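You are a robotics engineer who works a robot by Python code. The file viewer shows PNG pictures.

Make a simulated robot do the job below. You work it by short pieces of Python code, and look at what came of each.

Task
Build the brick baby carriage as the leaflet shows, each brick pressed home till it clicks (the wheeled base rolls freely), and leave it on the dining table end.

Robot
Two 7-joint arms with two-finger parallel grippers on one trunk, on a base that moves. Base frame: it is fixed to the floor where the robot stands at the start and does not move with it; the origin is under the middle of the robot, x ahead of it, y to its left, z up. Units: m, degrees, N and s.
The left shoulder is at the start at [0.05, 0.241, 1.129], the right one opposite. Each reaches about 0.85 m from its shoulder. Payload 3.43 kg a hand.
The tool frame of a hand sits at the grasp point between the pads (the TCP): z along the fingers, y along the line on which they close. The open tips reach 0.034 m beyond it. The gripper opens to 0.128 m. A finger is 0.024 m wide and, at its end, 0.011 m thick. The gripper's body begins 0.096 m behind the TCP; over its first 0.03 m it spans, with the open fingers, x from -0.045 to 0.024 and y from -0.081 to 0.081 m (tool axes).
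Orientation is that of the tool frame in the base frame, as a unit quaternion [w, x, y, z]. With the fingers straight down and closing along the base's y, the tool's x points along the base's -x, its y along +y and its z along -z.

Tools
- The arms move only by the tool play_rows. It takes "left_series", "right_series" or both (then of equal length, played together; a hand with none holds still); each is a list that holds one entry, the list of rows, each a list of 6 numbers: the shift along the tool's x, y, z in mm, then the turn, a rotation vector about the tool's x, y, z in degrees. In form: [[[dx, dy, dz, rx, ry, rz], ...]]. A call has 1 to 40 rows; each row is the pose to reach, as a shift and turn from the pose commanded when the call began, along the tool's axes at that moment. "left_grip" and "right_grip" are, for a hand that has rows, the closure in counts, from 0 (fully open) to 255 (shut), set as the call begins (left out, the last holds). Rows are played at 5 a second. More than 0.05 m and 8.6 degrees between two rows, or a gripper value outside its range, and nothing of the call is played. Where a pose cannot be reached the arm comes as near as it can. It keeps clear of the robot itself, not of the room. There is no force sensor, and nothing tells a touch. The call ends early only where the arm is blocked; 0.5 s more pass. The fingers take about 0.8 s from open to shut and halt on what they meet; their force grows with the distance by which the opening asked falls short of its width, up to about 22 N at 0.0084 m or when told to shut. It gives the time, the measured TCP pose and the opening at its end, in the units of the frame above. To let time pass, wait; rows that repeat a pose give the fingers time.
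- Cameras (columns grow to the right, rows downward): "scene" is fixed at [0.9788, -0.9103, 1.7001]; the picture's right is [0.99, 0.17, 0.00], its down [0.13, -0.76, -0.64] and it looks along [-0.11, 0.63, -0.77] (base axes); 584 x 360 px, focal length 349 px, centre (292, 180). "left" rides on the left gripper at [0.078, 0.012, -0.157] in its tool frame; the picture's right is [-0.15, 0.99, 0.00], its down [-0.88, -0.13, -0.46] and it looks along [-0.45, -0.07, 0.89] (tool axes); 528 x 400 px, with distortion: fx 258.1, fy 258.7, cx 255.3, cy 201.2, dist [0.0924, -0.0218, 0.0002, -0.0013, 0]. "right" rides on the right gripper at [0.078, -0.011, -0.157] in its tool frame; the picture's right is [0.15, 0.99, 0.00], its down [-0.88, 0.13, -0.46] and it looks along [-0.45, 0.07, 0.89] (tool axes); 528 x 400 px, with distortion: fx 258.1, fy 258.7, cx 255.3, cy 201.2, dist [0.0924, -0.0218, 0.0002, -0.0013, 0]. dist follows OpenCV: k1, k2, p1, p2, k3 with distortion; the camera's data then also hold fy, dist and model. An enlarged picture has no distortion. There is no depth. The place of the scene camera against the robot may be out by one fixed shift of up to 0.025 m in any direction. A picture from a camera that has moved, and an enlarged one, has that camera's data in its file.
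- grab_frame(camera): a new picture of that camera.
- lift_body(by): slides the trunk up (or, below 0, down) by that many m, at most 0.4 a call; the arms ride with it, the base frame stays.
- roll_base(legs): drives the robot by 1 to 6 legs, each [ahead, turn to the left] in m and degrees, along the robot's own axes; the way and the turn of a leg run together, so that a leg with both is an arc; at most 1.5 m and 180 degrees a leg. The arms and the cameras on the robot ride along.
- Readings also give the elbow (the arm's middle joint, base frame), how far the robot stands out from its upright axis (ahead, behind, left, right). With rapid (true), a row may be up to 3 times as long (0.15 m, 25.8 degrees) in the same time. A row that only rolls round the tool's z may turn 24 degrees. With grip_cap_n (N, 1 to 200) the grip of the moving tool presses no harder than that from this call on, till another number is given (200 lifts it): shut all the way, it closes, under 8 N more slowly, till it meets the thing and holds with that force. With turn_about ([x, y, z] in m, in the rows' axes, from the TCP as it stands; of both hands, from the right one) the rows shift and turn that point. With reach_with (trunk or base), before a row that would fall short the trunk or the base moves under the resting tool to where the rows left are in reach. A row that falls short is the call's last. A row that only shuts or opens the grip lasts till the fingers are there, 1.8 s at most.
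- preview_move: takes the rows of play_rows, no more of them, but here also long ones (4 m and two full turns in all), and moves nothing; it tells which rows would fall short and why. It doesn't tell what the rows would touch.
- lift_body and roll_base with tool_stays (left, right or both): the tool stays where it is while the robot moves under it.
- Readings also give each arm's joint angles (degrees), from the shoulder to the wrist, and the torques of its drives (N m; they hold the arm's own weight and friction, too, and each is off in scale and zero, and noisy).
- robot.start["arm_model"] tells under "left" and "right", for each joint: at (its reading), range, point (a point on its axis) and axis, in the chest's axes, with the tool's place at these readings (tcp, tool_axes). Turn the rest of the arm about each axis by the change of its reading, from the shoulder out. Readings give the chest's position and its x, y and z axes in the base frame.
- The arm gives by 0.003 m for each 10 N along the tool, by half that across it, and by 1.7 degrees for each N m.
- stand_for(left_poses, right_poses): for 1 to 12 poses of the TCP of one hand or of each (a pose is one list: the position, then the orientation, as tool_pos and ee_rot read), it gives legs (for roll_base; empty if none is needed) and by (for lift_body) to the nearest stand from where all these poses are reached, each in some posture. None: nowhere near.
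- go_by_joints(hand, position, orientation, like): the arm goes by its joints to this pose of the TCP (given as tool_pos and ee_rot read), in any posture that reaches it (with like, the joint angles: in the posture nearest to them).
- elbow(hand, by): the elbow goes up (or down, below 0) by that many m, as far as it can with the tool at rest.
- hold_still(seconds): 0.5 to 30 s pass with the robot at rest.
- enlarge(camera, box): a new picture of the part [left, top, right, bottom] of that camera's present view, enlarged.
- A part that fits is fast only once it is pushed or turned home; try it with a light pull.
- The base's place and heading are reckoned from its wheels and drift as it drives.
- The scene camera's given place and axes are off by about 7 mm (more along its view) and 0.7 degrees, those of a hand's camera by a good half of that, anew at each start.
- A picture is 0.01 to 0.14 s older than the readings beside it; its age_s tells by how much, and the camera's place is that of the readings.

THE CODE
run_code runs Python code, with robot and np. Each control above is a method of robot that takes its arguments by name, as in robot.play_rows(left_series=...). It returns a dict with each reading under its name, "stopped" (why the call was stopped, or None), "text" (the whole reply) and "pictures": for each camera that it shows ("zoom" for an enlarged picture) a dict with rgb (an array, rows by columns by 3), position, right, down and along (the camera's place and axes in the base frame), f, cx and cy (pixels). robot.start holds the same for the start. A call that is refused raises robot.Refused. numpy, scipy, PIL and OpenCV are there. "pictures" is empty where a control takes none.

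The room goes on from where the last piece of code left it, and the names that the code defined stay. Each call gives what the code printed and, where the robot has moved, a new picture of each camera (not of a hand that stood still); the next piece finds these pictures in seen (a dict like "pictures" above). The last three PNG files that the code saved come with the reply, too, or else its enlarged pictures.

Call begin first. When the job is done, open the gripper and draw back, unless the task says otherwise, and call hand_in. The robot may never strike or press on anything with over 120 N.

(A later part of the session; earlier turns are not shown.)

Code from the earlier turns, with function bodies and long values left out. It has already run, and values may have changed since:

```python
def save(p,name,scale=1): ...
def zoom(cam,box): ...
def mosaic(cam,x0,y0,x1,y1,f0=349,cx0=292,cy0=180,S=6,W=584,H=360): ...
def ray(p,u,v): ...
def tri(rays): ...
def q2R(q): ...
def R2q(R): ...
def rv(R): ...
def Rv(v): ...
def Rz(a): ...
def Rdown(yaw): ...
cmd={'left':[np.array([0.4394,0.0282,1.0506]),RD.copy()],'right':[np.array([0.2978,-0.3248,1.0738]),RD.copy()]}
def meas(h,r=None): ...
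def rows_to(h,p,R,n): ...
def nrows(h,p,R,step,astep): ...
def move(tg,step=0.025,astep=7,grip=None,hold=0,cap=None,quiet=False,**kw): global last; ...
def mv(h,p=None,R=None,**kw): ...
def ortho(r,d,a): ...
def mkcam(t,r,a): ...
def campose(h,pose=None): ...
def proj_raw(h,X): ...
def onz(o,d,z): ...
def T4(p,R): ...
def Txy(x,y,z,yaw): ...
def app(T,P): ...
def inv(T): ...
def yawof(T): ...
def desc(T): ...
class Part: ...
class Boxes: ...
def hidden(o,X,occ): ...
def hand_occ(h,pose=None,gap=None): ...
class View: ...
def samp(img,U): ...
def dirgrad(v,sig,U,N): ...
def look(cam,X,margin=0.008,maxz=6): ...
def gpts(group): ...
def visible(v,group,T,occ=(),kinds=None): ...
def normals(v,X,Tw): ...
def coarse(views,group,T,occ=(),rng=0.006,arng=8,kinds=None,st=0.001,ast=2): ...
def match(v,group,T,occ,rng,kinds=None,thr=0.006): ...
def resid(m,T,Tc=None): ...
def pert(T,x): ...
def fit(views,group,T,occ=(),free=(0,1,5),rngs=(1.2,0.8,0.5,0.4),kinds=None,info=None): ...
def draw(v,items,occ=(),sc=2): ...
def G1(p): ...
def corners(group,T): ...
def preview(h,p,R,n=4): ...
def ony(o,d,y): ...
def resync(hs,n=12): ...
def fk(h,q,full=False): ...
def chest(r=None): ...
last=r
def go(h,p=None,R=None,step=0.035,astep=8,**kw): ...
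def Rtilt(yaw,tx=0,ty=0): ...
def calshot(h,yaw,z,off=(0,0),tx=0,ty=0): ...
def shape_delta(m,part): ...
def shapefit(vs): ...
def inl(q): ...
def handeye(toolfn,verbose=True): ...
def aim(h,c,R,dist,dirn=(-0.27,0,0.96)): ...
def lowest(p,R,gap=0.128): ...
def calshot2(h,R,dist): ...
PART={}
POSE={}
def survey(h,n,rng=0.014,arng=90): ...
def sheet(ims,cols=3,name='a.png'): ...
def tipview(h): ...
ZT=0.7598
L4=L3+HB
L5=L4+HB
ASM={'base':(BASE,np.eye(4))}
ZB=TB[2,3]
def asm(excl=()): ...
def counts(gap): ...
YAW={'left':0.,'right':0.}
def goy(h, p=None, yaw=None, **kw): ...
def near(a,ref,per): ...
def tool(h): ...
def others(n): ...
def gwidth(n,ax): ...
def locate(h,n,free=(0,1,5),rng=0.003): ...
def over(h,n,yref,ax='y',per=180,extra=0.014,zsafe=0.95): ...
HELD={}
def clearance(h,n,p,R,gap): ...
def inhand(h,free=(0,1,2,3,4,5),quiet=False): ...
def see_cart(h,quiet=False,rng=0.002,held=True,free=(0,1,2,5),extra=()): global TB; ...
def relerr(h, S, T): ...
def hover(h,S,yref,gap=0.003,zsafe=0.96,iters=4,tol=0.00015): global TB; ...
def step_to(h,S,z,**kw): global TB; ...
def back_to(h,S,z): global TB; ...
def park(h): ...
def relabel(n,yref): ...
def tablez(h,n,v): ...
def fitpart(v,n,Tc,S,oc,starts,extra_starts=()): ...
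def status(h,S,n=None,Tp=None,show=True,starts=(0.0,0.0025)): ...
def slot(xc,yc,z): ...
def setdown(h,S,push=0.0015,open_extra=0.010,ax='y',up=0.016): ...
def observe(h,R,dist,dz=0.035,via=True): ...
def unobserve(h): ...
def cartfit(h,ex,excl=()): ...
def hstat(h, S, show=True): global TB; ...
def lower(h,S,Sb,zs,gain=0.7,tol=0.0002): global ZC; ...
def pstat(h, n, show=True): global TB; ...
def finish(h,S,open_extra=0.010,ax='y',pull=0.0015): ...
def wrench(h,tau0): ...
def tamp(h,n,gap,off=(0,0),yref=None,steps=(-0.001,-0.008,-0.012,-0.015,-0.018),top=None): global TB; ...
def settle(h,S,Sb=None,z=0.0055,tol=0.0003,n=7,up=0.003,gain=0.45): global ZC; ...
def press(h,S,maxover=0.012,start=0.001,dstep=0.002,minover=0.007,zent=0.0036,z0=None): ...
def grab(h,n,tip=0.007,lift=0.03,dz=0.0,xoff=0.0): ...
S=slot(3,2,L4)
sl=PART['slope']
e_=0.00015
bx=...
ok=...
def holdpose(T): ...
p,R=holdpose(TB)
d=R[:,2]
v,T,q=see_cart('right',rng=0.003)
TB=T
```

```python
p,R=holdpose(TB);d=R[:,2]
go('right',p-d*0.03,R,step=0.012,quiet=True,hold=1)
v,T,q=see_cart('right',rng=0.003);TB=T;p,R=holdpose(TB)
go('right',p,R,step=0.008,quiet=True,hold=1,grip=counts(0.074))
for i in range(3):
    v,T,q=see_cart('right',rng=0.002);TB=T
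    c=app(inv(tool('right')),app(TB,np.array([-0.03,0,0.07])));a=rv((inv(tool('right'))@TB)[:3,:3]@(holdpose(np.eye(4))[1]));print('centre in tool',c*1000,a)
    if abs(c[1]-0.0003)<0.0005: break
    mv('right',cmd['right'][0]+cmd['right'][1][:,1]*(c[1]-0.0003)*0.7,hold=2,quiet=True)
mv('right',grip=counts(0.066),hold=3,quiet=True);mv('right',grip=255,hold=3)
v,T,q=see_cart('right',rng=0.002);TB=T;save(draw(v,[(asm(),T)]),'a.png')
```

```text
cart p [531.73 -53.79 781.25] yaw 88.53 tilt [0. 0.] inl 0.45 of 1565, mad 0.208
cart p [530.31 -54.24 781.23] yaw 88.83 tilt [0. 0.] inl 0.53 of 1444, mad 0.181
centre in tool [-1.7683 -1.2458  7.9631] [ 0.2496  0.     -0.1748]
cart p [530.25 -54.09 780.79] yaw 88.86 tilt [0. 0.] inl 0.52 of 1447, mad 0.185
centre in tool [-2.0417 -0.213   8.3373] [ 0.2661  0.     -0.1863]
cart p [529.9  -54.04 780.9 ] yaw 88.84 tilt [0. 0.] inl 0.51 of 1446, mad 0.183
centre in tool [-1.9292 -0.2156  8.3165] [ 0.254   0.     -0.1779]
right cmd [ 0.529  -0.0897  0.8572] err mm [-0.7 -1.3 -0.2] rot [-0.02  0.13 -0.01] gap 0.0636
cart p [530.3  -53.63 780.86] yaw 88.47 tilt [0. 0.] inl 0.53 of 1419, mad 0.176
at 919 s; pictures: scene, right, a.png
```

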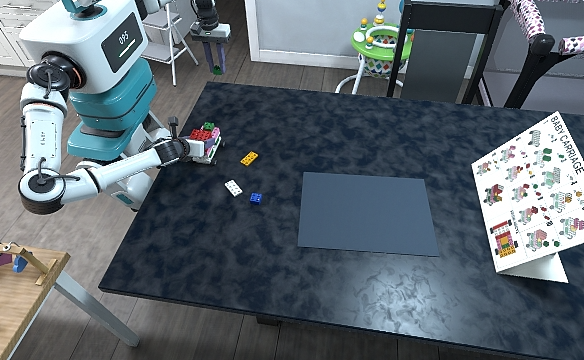

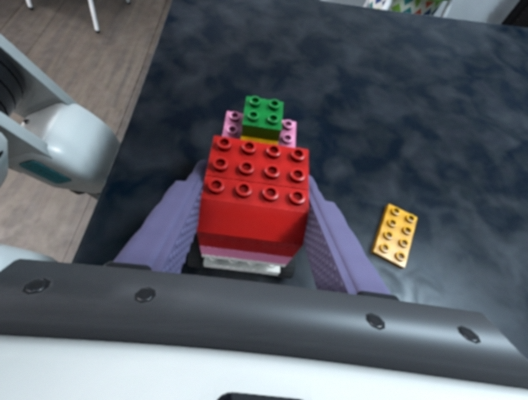

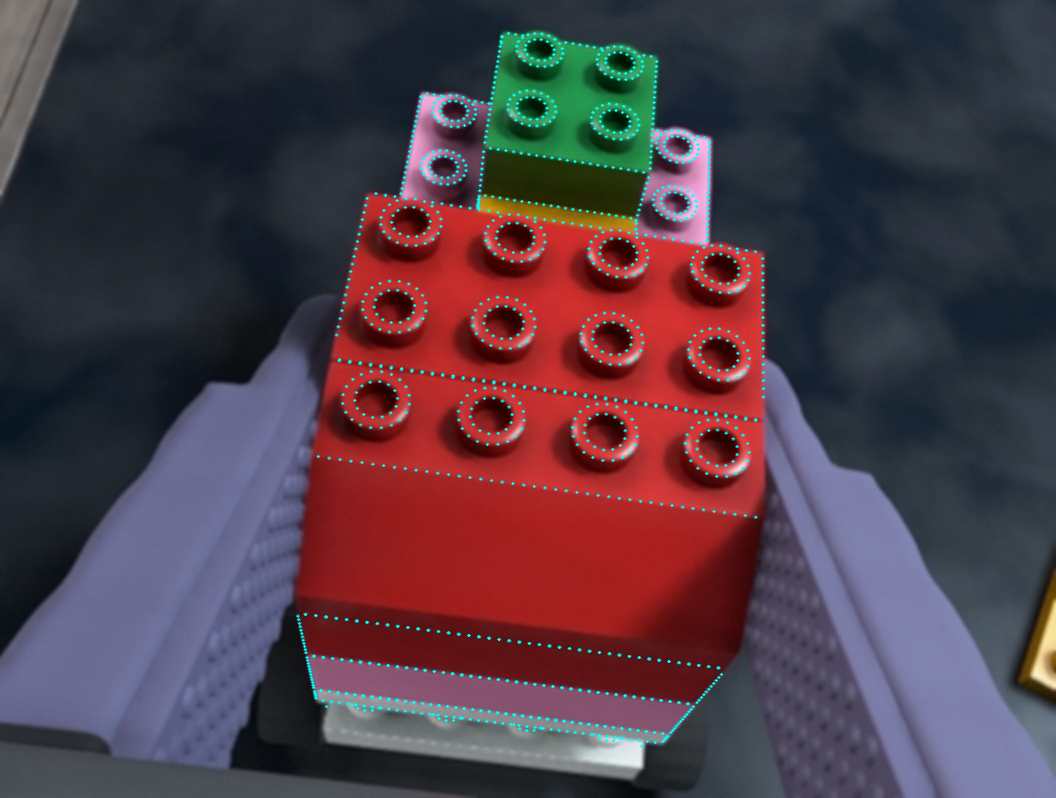

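```python
mv('right',cmd['right'][0]-[0,0,0.0012],step=0.001,hold=1,quiet=True)
TB[2,3]=ZB-0.0008
S=slot(8,2,L4);hover('left',S,90,gap=0.004,iters=1,zsafe=0.97)
def compare(h,S,groups):
    n,Ti=HELD[h];ex=[(PART[n],tool(h)@Ti)]
    for names in groups:
        A=[ASM[k] for k in names];oc=ex+[(p,TB@t) for p,t in asm(names)];v=look(h,corners(A,TB),0.004)
        T,q=fit([v],A,TB,occ=oc,free=(0,1,2,5),rngs=(1.2,0.8,0.6,0.4,0.4));print(names,desc(T),q,np.round(relerr(h,S,T)[0]*1000,2))
        T,q=fit([v],A,TB,occ=oc,free=(0,1),rngs=(1.2,0.8,0.6,0.4,0.4));print('   z fixed',q,np.round(relerr(h,S,T)[0]*1000,2))
    return v
v=compare('left',S,[['g22a','p24a','p14a','p14b','tile'],['g22a']]);save(draw(v,[(asm(),TB),(G1(PART['g22b']),tool('left')@HELD['left'][1])]),'b.png')
```

```text
cart p [530.1  -53.69 782.32] yaw 88.30 tilt [0. 0.] inl 0.58 of 1320, mad 0.160
cart p [530.28 -54.03 782.51] yaw 88.72 tilt [0. 0.] inl 0.57 of 1192, mad 0.170
  err mm [ 0.34 -0.28  7.71] yaw -0.42
[87.6, 16.1, -89.8, 109.8, -92.3, 90.3, 1.5]
['g22a', 'p24a', 'p14a', 'p14b', 'tile'] p [530.3  -54.14 782.76] yaw 88.70 tilt [0. 0.] inl 0.74 of 587, mad 0.097 [ 0.45 -0.24  7.46]
   z fixed inl 0.74 of 588, mad 0.104 [ 0.38 -0.23  7.71]
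['g22a'] p [530.46 -53.6  780.81] yaw 88.63 tilt [0. 0.] inl 0.84 of 133, mad 0.071 [-0.1  -0.01  9.42]
   z fixed inl 0.81 of 135, mad 0.063 [ 0.37 -0.16  7.71]
at 925 s; pictures: scene, left, a.png, b.png
```

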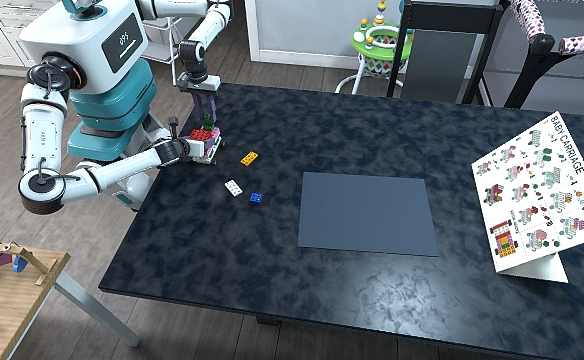

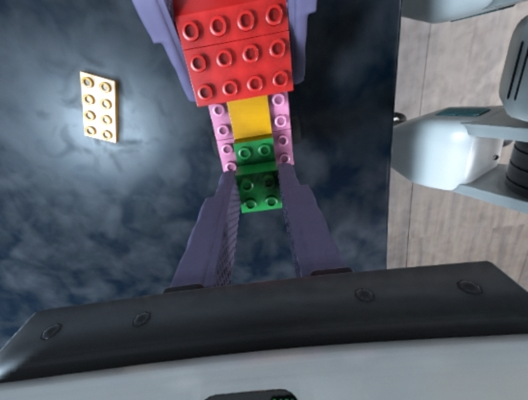

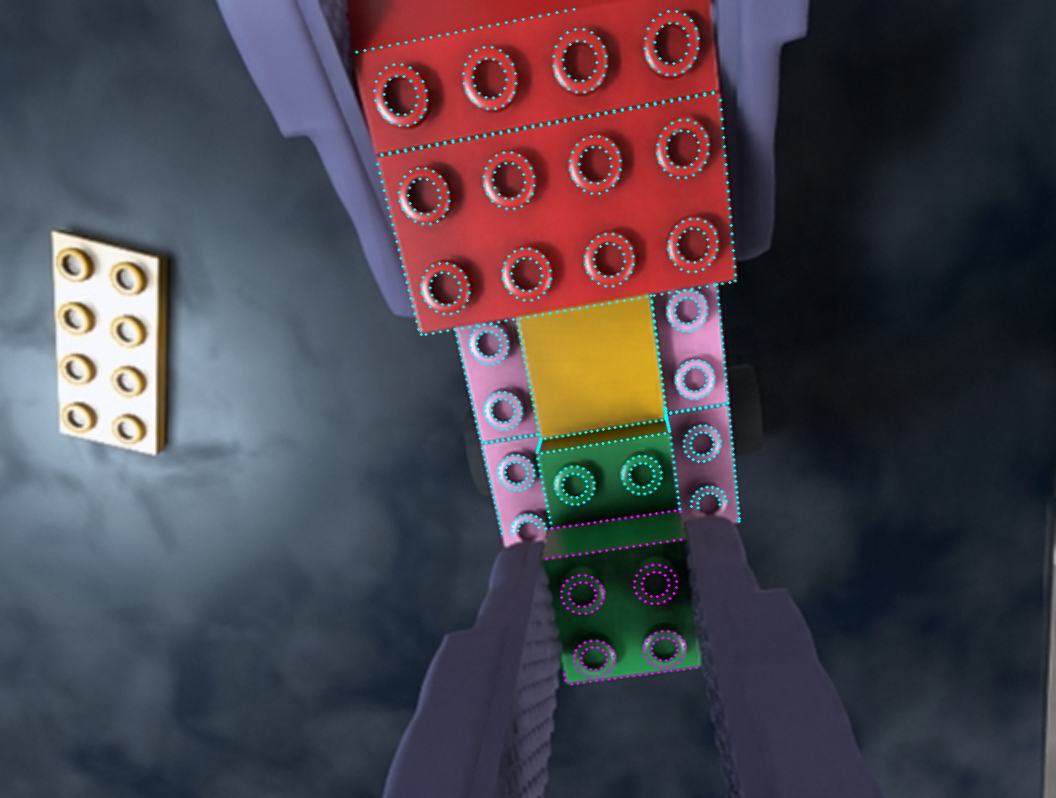

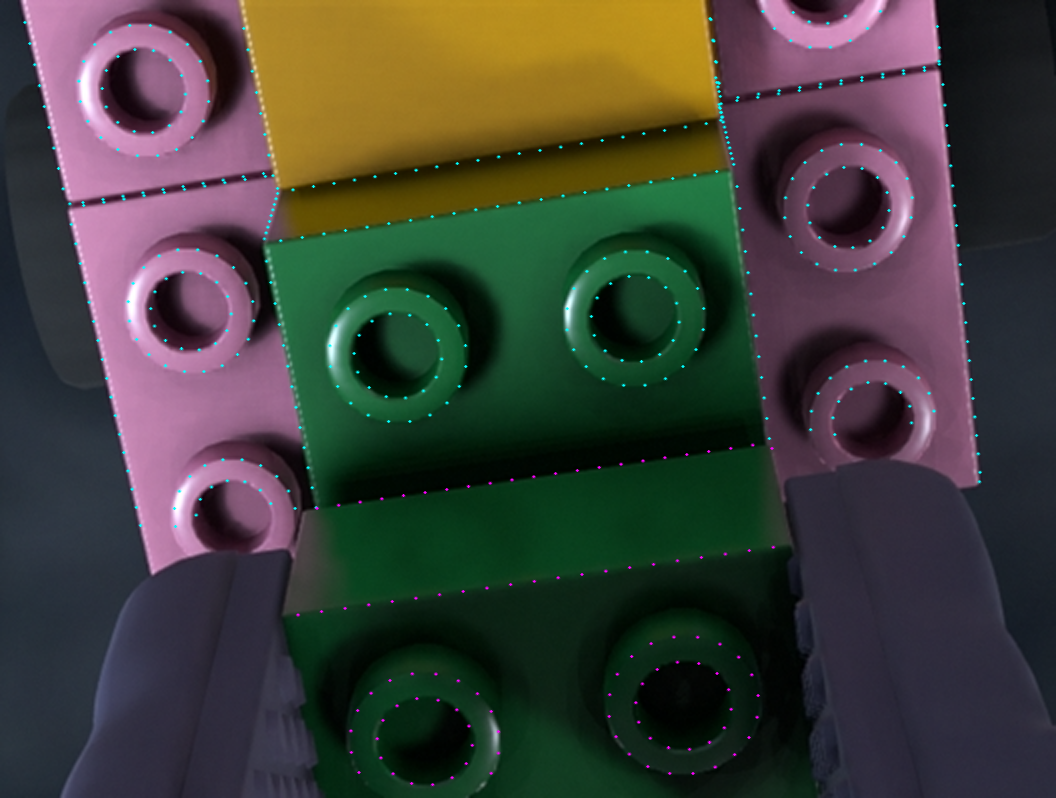

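```python
ok=settle('left',S,z=0.0055) and press('left',S,start=0.003,maxover=0.009,minover=0.007,z0=0.003)
```

```text
settle rel [ 0.61 -0.08  6.01] yaw 0.1 slip -0.0 | cart [530.  -54.4 782. ] 88.4 tilt [-0.  -0.1] | give 1.3 0.55 0.55 0.88
settle rel [-0.23  0.13  5.25] yaw 0.1 slip -0.0 | cart [530.2 -53.9 782.3] 88.4 tilt [-0.1 -0.1] | give 1.1 0.56 0.56 0.92
3.0 rel [ 0.03 -0.15  3.64] yaw 0.1 slip -0.0 | cart [529.9 -54.1 781.6] 88.4 tilt [ 0.  -0.1] | give -0.3 0.56 0.55 0.92
1.0 rel [ 0.25 -0.27  2.2 ] yaw 0.1 slip -0.0 | cart [529.9 -54.4 781. ] 88.5 tilt [ 0.1 -0.2] | give 1.9 0.58 0.57 0.92
-1.0 rel [ 0.12 -0.25  1.15] yaw 0.1 slip 0.0 | cart [529.9 -54.2 780.1] 88.5 tilt [ 0.  -0.1] | give 1.6 0.55 0.55 0.90
-3.0 rel [ 0.09 -0.23 -0.1 ] yaw 0.0 slip 0.0 | cart [530.  -54.2 779.4] 88.5 tilt [-0.  -0.1] | give 3.7 0.55 0.55 0.91
-5.0 rel [ 0.09 -0.24 -0.13] yaw 0.0 slip -0.0 | cart [530.  -54.2 777.4] 88.5 tilt [ 0.  -0.1] | give 5.7 0.55 0.54 0.91
-7.0 rel [ 0.11 -0.25 -0.11] yaw 0.0 slip 0.0 | cart [530.  -54.2 775.4] 88.5 tilt [ 0.  -0.2] | give 7.6 0.56 0.56 0.89
HOME travel 3.1
at 934 s; pictures: scene, left, a.png
```

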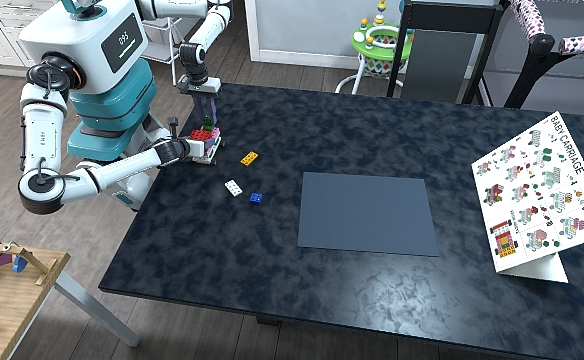

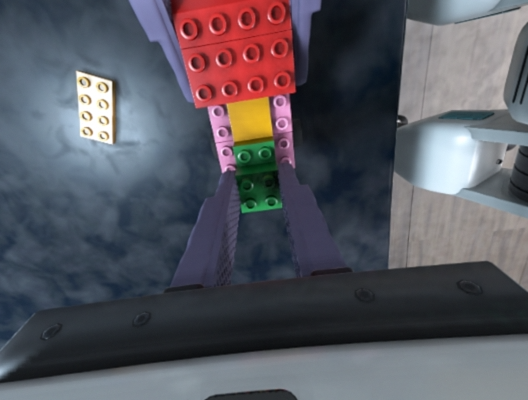

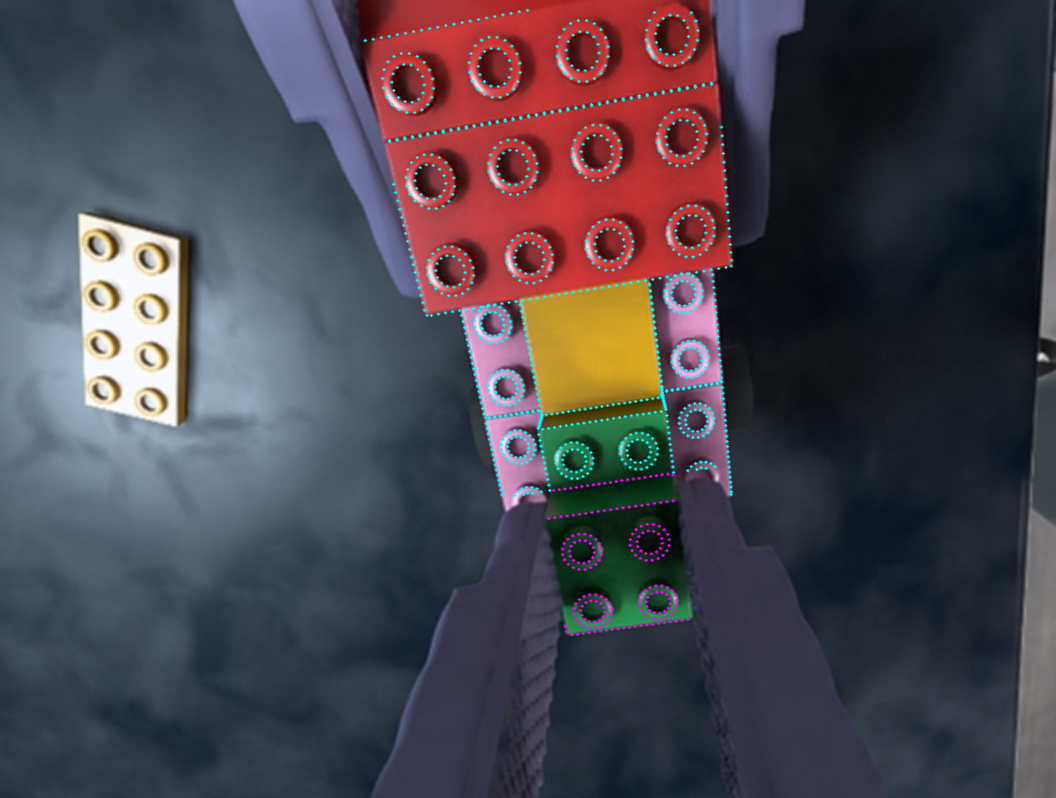

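```python
ZB=0.7822
finish('left',S,pull=0);s=tamp('left','g22b',0.008,off=(-0.006,0),steps=(-0.001,-0.006,-0.010))
goy('left',[*cmd['left'][0][:2],0.97])
print(POSE['yp'][:3,3],yawof(POSE['yp']),cmd['right'][0],last['right_elbow'])
for y in(-25,155): print(y,preview('left',[0.69,-0.06,0.97],Rdown(y),10))
```

```text
after g22b z 0.03 0.65 | free [ 0.23 -0.28 -0.72] [0.  0.1 0.1] 0.90 | cart [529.5 -54.3 782.5] 88.5 tilt [ 0.1 -0.1] 0.56 | give -1.2
  g22b -1: tips 0.06 (0.03) give 2.0 F [-0. -0. -3.] tilt [ 0.1 -0. ] xy [530.6 -53.8] 0.55
  g22b -6: tips -0.09 (-0.12) give 6.9 F [ -0.  -1. -14.] tilt [ 0.  -0.2] xy [530.5 -53.8] 0.57
  g22b -10: tips -0.20 (-0.26) give 10.8 F [  2.  -2. -23.] tilt [ 0.1 -0.2] xy [530.5 -53.9] 0.57
after g22b z 0.21 0.66 | free [ 1.08 -0.51 -2.47] [-0.2 -0.6 -0.2] 0.93 | cart [530.3 -54.1 782.3] 88.6 tilt [ 0.1 -0. ] 0.58 | give 0.4
[ 0.6898 -0.0599  0.7598] -24.928182608134655 [ 0.529  -0.0897  0.856 ] [0.3523, -0.5168, 1.0747]
-25 every row is in reach
155 every row is in reach
at 947 s; pictures: scene, left, a.png
```

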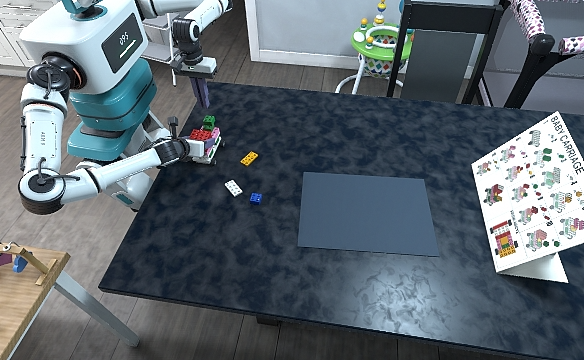

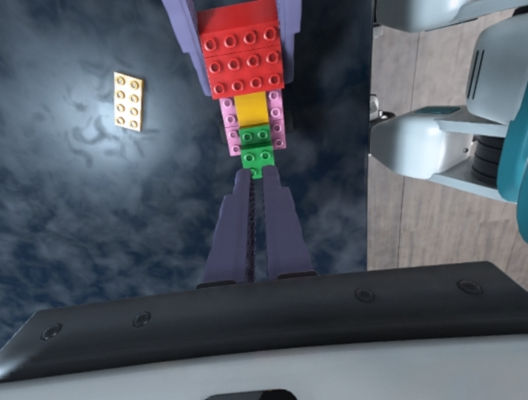

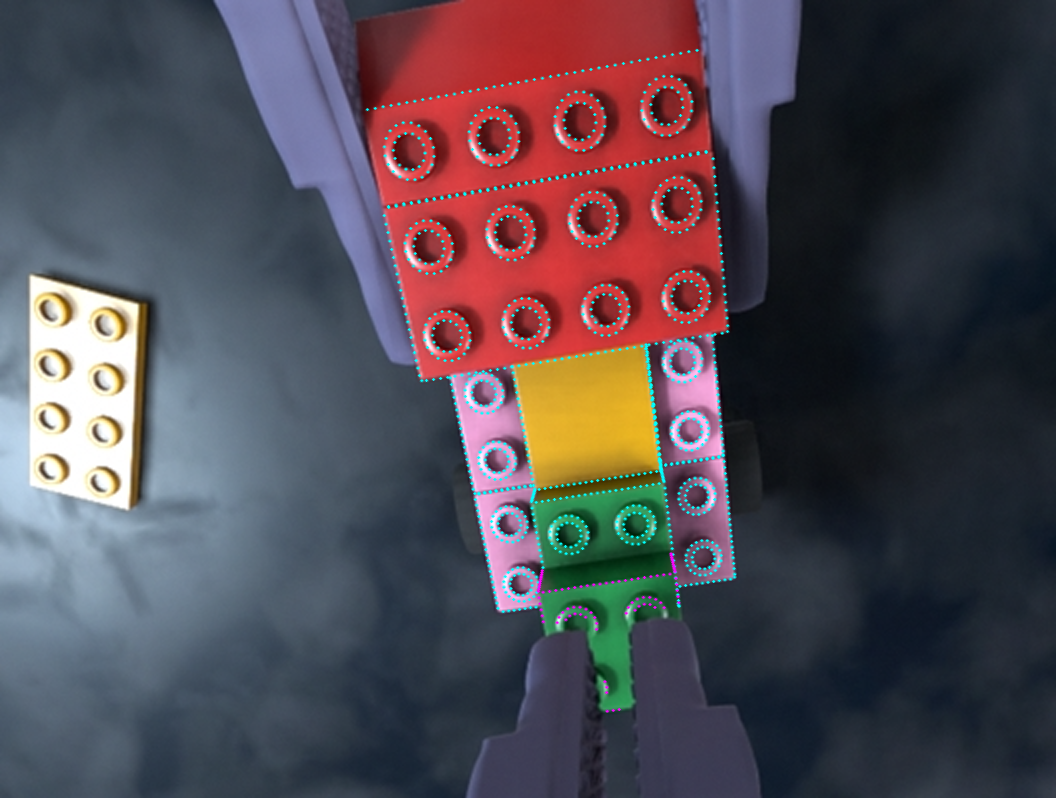

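```python
goy('left',[0.62,0.03,0.97],125)
v=over('left','yp',155,zsafe=0.97);T=tablez('left','yp',v)
grab('left','yp',tip=0.001,dz=T[2,3]-ZT)
goy('left',[*cmd['left'][0][:2],0.97]);goy('left',[0.62,0.03,0.97],125)
S=slot(8,2,L5);hover('left',S,90,gap=0.004,iters=1,zsafe=0.97)
```

```text
locate yp p [688.2  -59.71 759.8 ] yaw -24.76 tilt [0. 0.] inl 0.93 of 449, mad 0.068
locate yp p [687.75 -59.28 759.8 ] yaw -24.61 tilt [0. 0.] inl 0.94 of 449, mad 0.065
tool [ 0.6882 -0.0597  0.8121] 155.23613228997428 gap 0.0777 [80.2, -5.7, -95.4, 54.9, -95.6, 81.0, 36.6]
z free p [687.68 -59.23 759.55] yaw -24.61 tilt [0. 0.] inl 0.95 of 449, mad 0.066
finger clearance (np.float64(0.06206522529637483), 'wp')
gap 0.063 expected in hand [ 0.  0. 35.]
in hand 4dof [ 0.47  0.04 34.36] rot [0.   0.   0.25] inl 0.93 of 410, mad 0.074
in hand 6dof [ 0.5   0.03 34.37] rot [0.05 0.2  0.27] inl 0.93 of 410, mad 0.081
studs only [ 0.7755  0.0688 33.6658] inl 0.90 of 272, mad 0.046
cart p [529.87 -54.15 782.93] yaw 88.35 tilt [0. 0.] inl 0.51 of 1382, mad 0.189
cart p [530.54 -54.55 783.28] yaw 88.49 tilt [0. 0.] inl 0.53 of 1301, mad 0.173
  err mm [0.38 0.52 7.55] yaw -0.14
[88.4, 16.9, -88.0, 110.7, -90.9, 91.9, 2.3]
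at 963 s; pictures: scene, left, b.png, a.png
```

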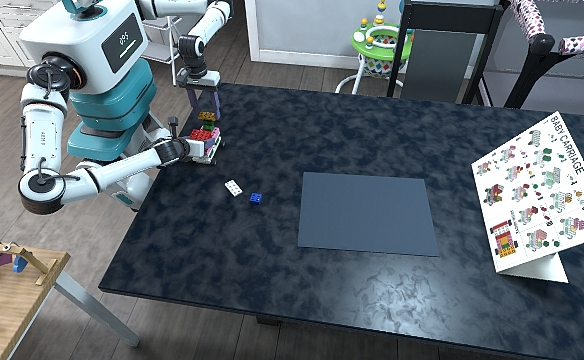

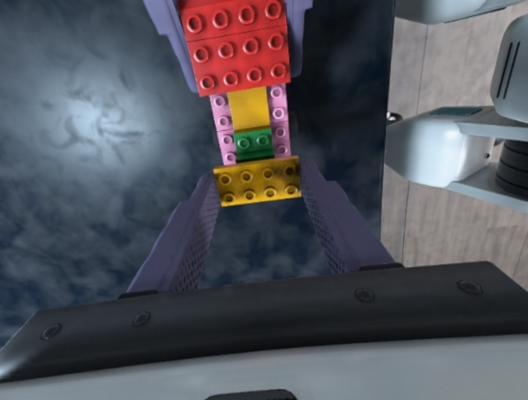

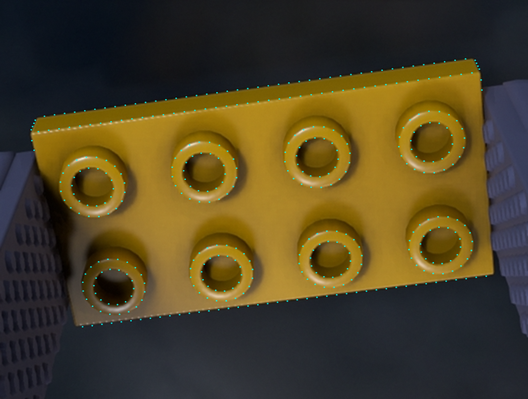

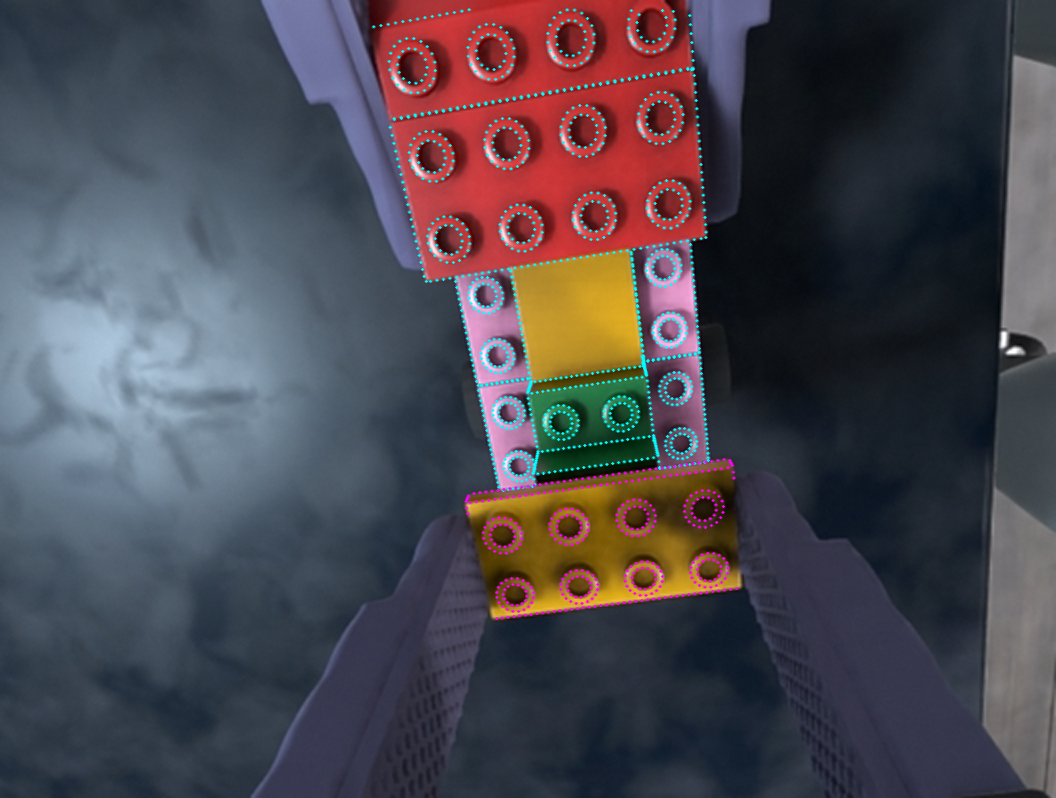

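```python
ok=settle('left',S,S@Txy(0.0001,-0.0001,0,0),z=0.0055,tol=0.00028);print(ok)
if ok:
    for d in(0.0035,0.002,0.0005):
        mv('left',[*cmd['left'][0][:2],ZC+d],step=0.001,hold=2,quiet=True);print(d,end=' ');s=hstat('left',S)
w=look('right',corners([ASM['g22b'],(PART['yp'],S)],TB),0.008);save(w.rgb,'b.png',2)
```

```text
settle rel [ 0.65 -0.38  5.48] yaw -0.1 slip 0.0 | cart [529.9 -54.9 783.3] 88.5 tilt [-0.  -0.1] | give 0.7 0.52 0.53 0.94
settle rel [ 0.19 -0.2   4.72] yaw -0.2 slip 0.0 | cart [530.  -54.7 784.1] 88.5 tilt [-0.  -0.2] | give -0.6 0.55 0.55 0.94
True
0.0035 rel [ 0.44 -1.13  3.9 ] yaw -0.1 slip 0.0 | cart [529.  -54.9 783.8] 88.5 tilt [ 0.  -0.2] | give -0.6 0.54 0.55 0.94
0.002 rel [ 0.48 -0.83  2.88] yaw -0.1 slip 0.0 | cart [529.3 -55.  783.3] 88.5 tilt [-0.1 -0.2] | give 0.5 0.54 0.54 0.94
0.0005 rel [ 0.49 -0.37  2.15] yaw -0.1 slip 0.0 | cart [529.8 -55.  782.5] 88.5 tilt [ 0.  -0.2] | give 0.4 0.53 0.54 0.93
at 968 s; pictures: scene, left, a.png, b.png
```

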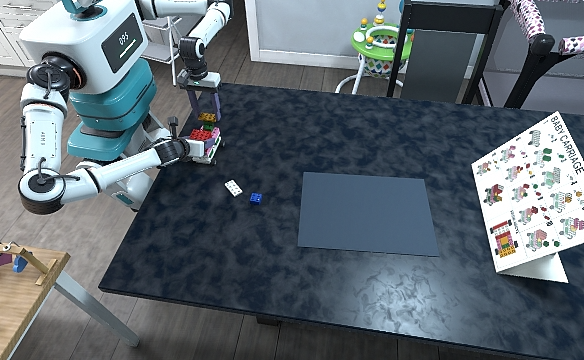

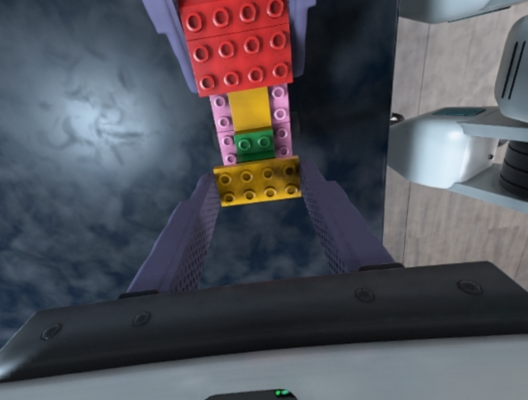

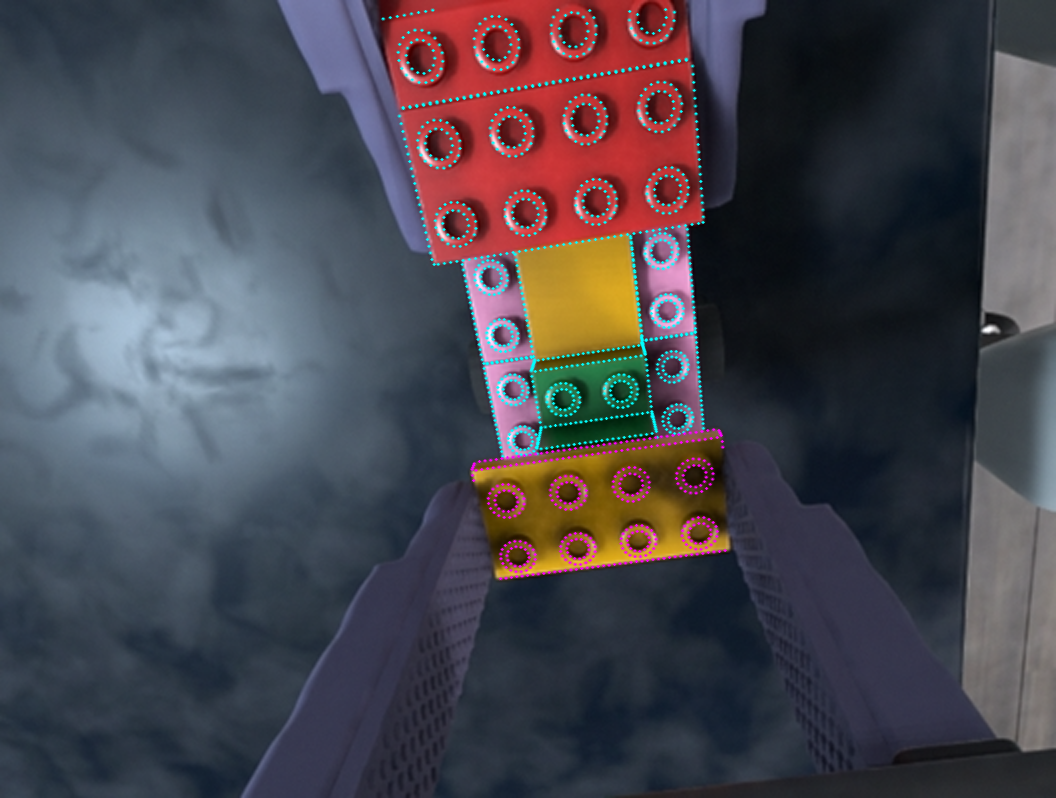

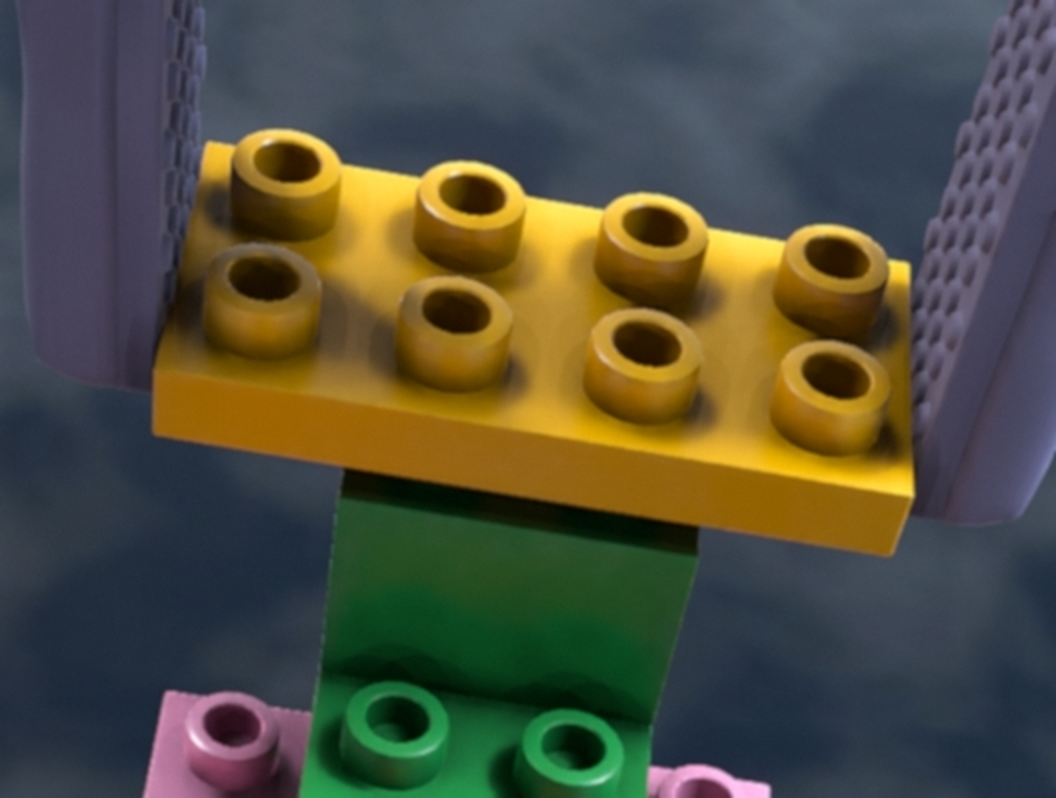

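```python
ZB=0.7833
ok=press('left',S,start=-0.001,dstep=0.0015,maxover=0.0085,minover=0.007,z0=0.0025)
w=look('right',corners([ASM['g22b'],(PART['yp'],S)],TB),0.008);save(w.rgb,'b.png',2)
```

```text
-1.0 rel [ 0.5  -0.39  1.95] yaw -0.2 slip 0.0 | cart [529.8 -55.  781.2] 88.5 tilt [ 0.  -0.2] | give 1.7 0.54 0.55 0.94
-2.5 rel [ 0.5  -0.43  1.73] yaw -0.2 slip 0.0 | cart [529.8 -55.  779.9] 88.5 tilt [ 0.1 -0.2] | give 3.0 0.53 0.54 0.94
-4.0 rel [ 0.51 -0.4   0.77] yaw -0.1 slip 0.0 | cart [529.8 -55.  779.4] 88.5 tilt [ 0.1 -0.2] | give 4.6 0.51 0.53 0.94
-5.5 rel [ 0.5  -0.44 -0.43] yaw -0.2 slip 0.0 | cart [529.8 -55.  779.1] 88.5 tilt [ 0.1 -0.2] | give 4.6 0.54 0.54 0.94
-7.0 rel [ 0.37 -0.39 -0.95] yaw -0.2 slip 0.0 | cart [529.8 -54.9 778.1] 88.5 tilt [ 0.  -0.2] | give 5.3 0.54 0.54 0.94
-8.5 rel [ 0.37 -0.39 -0.99] yaw -0.2 slip 0.0 | cart [529.8 -54.9 776.7] 88.5 tilt [ 0.  -0.2] | give 6.7 0.54 0.55 0.94
HOME travel 3.5
at 974 s; pictures: scene, left, a.png, b.png
```

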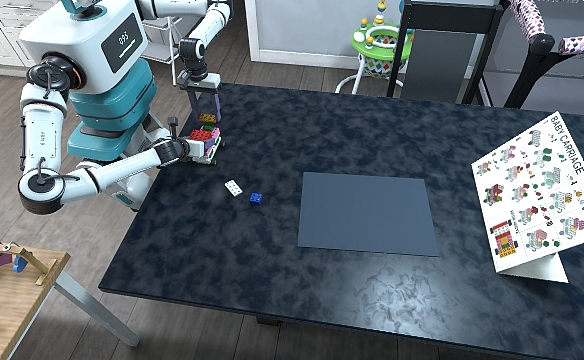

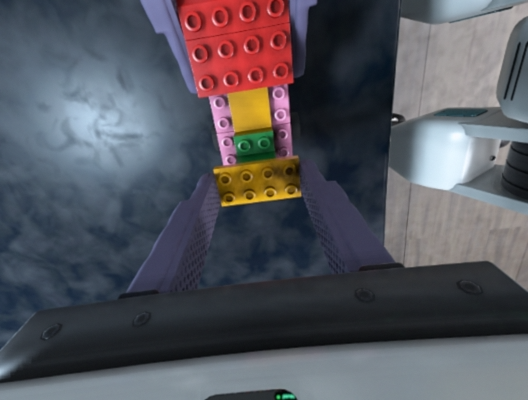

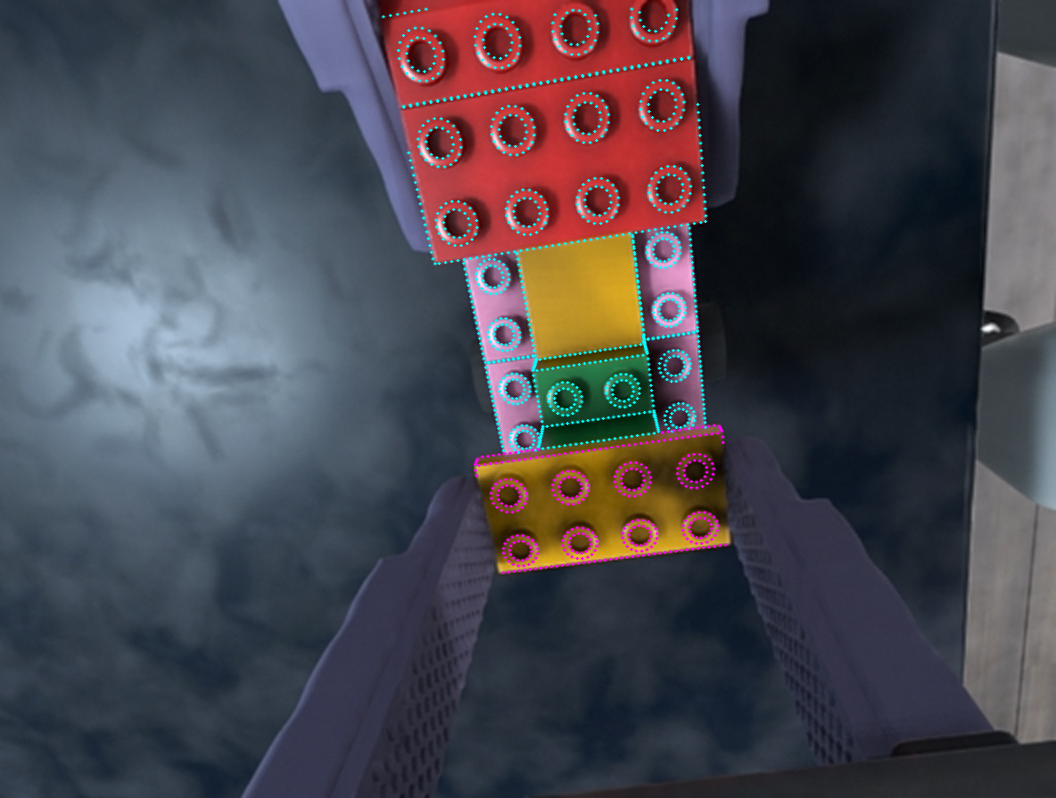

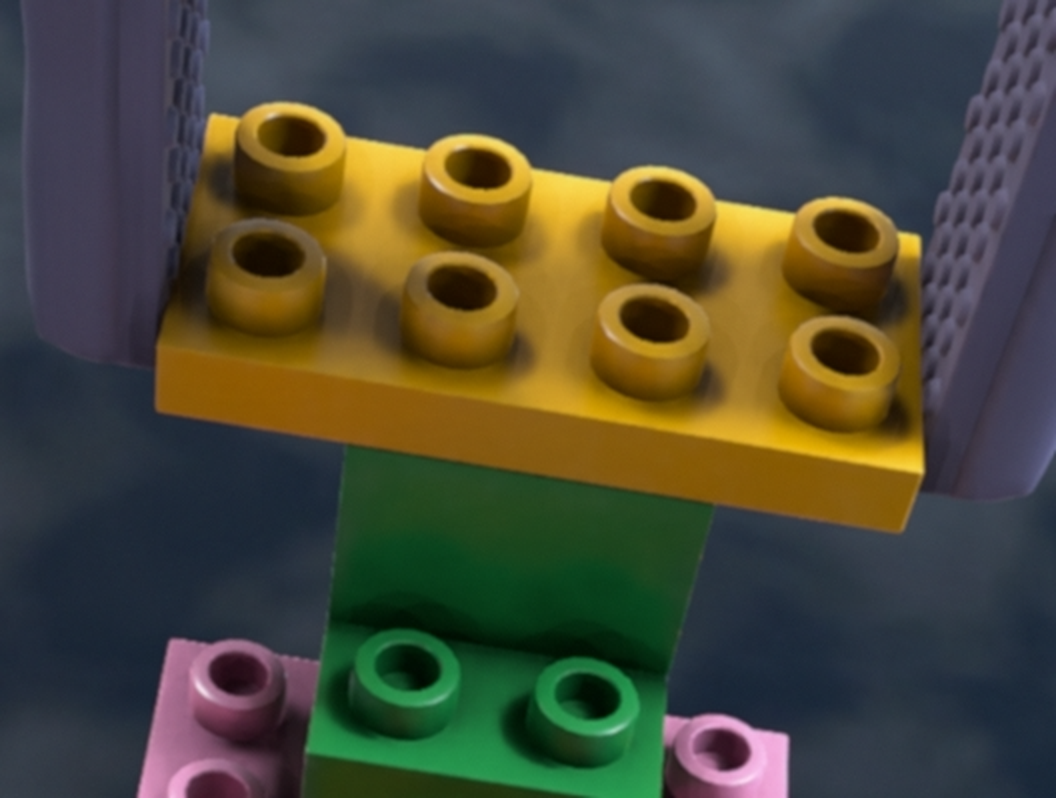

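```python
ZB=0.7830
finish('left',S,pull=0);s=tamp('left','yp',0.008,off=(-0.002,0),steps=(-0.001,-0.006,-0.010,-0.013))
goy('left',[*cmd['left'][0][:2],0.99]);park('left')
w=look('right',corners([ASM['g22b'],ASM['yp']],TB),0.008);save(w.rgb,'c.png',1.5)
mv('right',cmd['right'][0]+[0,0,0.0010],step=0.001,hold=1,quiet=True)
mv('right',grip=counts(0.092),hold=4,quiet=True)
p,R=cmd['right'];go('right',p-R[:,2]*0.11,R,step=0.015,quiet=True)
go('right',[0.56,-0.24,1.0],Rdown(-90),quiet=True);YAW['right']=-90.
ZB=0.7826;TB[2,3]=ZB
v=over('right','wp',-130,zsafe=0.98);T=tablez('right','wp',v)
print(clearance('right','wp',np.r_[T[:2,3],0.795],cmd['right'][1],last['right_finger_gap']))
```

```text
after yp z 0.14 0.53 | free [ 0.08 -0.34 -0.23] [ 0.1  0.1 -0.1] 0.97 | cart [529.8 -54.3 783.8] 88.5 tilt [ 0.1 -0.3] 0.52 | give 0.3
  yp -1: tips -0.05 (-0.08) give 1.3 F [-1. -1. -3.] tilt [ 0.1 -0.2] xy [529.7 -54.2] 0.52
  yp -6: tips -0.41 (-0.37) give 6.1 F [ -0.  -3. -14.] tilt [ 0.2 -0.3] xy [529.7 -54.3] 0.52
  yp -10: tips -0.21 (-0.39) give 10.0 F [  2.  -2. -24.] tilt [ 0.  -0.3] xy [529.7 -54.2] 0.52
  yp -13: tips -0.26 (-0.44) give 12.8 F [  1.  -4. -30.] tilt [ 0.2 -0.3] xy [529.7 -54.2] 0.52
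after yp z 0.48 0.49 | free [ 0.23 -0.39  0.02] [ 0.2 -0.8 -0.1] 0.96 | cart [529.6 -54.1 782.6] 88.4 tilt [ 0.1 -0.2] 0.53 | give -1.0
locate wp p [ 667.63 -203.27  759.8 ] yaw 46.54 tilt [0. 0.] inl 0.99 of 449, mad 0.044
locate wp p [ 667.11 -203.05  759.8 ] yaw 46.74 tilt [0. 0.] inl 0.97 of 449, mad 0.081
tool [ 0.6676 -0.2033  0.8121] -133.46105860401224 gap 0.0774 [76.2, 40.2, -88.3, 92.0, -100.8, 83.1, 5.9]
z free p [ 666.92 -203.31  758.91] yaw 46.72 tilt [0. 0.] inl 0.99 of 449, mad 0.043
(np.float64(0.029809857186348085), 'blue')
at 1001 s; pictures: scene, right, left, a.png, c.png
```

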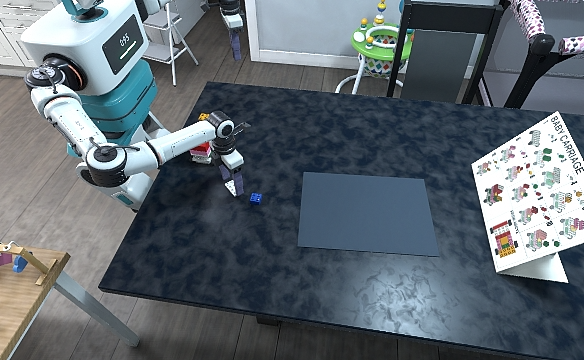

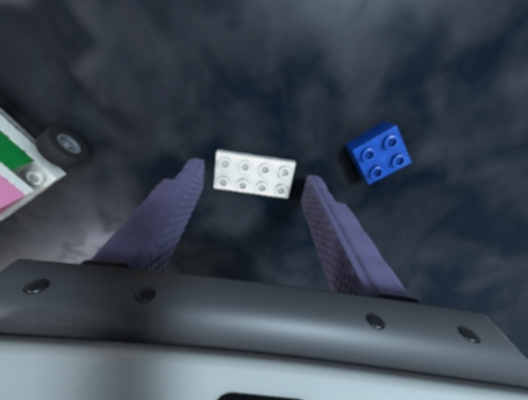

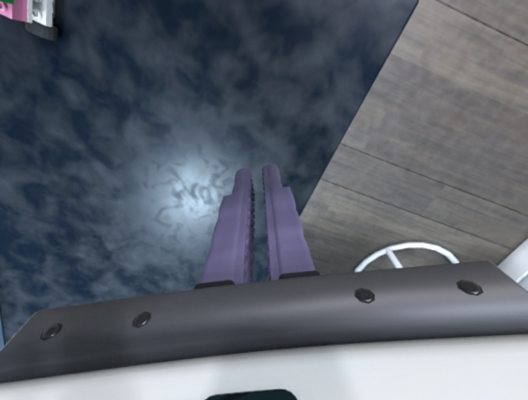

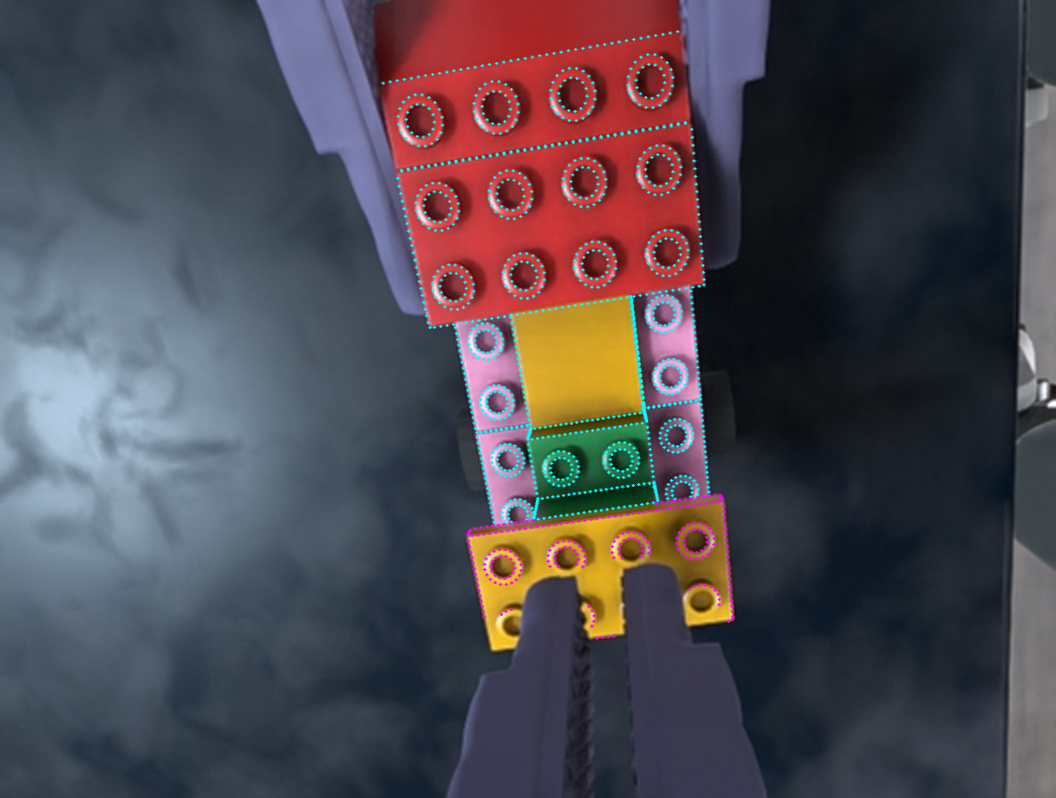

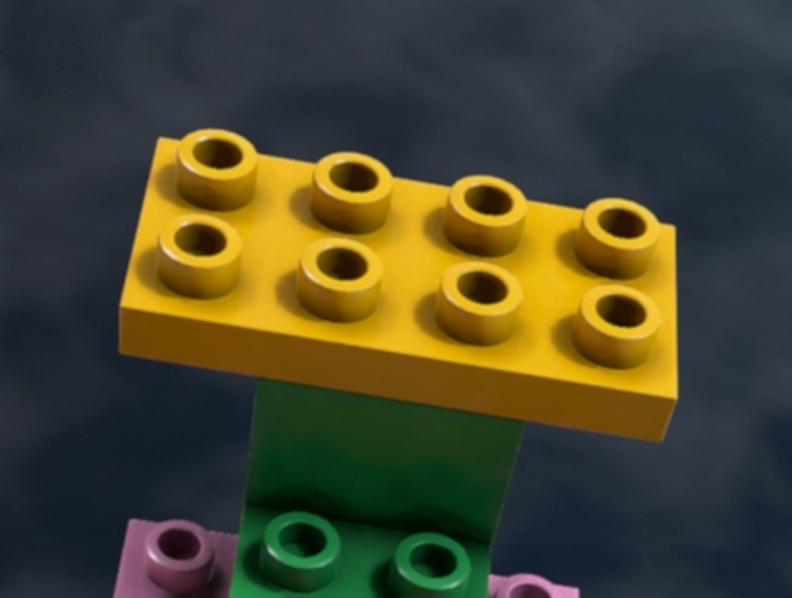

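```python
grab('right','wp',tip=0.001,dz=-0.0003)
S=slot(2,2,L5);hover('right',S,-90,gap=0.004,iters=1,zsafe=0.98)
ok=settle('right',S,z=0.0055,tol=0.00028);print(ok)
if ok:
    for d in(0.0035,0.002,0.0005,-0.001):
        mv('right',[*cmd['right'][0][:2],ZC+d],step=0.001,hold=2,quiet=True);print(d,end=' ');s=hstat('right',S)
```

```text
finger clearance (np.float64(0.02954563330962577), 'blue')
gap 0.0629 expected in hand [ 0.  0. 35.]
in hand 4dof [ 0.24  0.31 35.53] rot [0.   0.   0.01] inl 0.97 of 408, mad 0.042
in hand 6dof [ 0.27  0.33 35.51] rot [-0.16  0.15 -0.05] inl 0.97 of 409, mad 0.042
studs only [ 0.4192  0.2856 35.0781] inl 0.96 of 272, mad 0.046
cart p [530.83 -53.65 783.5 ] yaw 88.24 tilt [0. 0.] inl 0.61 of 1543, mad 0.142
cart p [530.28 -54.5  782.73] yaw 88.11 tilt [0. 0.] inl 0.61 of 1375, mad 0.145
  err mm [ 0.86 -0.6   8.67] yaw 0.14
[84.9, 31.0, -83.2, 120.2, -91.6, 95.8, 0.5]
settle rel [ 0.82 -0.27  5.36] yaw 0.1 slip 0.0 | cart [530.3 -54.9 782.9] 88.1 tilt [0.1 0.1] | give 0.8 0.59 0.60 0.94
settle rel [ 0.01 -0.52  5.41] yaw 0.1 slip 0.0 | cart [530.  -54.4 783. ] 88.1 tilt [0.1 0.1] | give 0.3 0.60 0.59 0.93
settle rel [-0.19 -0.05  5.66] yaw 0.1 slip 0.0 | cart [530.2 -54.2 782.8] 88.2 tilt [0.1 0.1] | give -0.2 0.60 0.59 0.94
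True
0.0035 rel [-0.09 -0.04  3.79] yaw 0.1 slip 0.0 | cart [530.2 -54.4 782.6] 88.1 tilt [0.1 0. ] | give -0.1 0.58 0.57 0.94
0.002 rel [-0.27 -0.1   2.78] yaw 0.3 slip 0.0 | cart [530.2 -54.2 782.1] 88.0 tilt [0.1 0.1] | give 0.4 0.58 0.59 0.94
0.0005 rel [-0.19 -0.11  2.45] yaw 0.2 slip 0.0 | cart [530.2 -54.2 780.9] 88.0 tilt [0.2 0.1] | give 1.5 0.57 0.58 0.94
-0.001 rel [-0.19 -0.18  2.33] yaw 0.3 slip 0.0 | cart [530.2 -54.2 779.5] 88.0 tilt [0.2 0.2] | give 2.9 0.57 0.58 0.94
at 1017 s; pictures: scene, right, b.png, a.png
```

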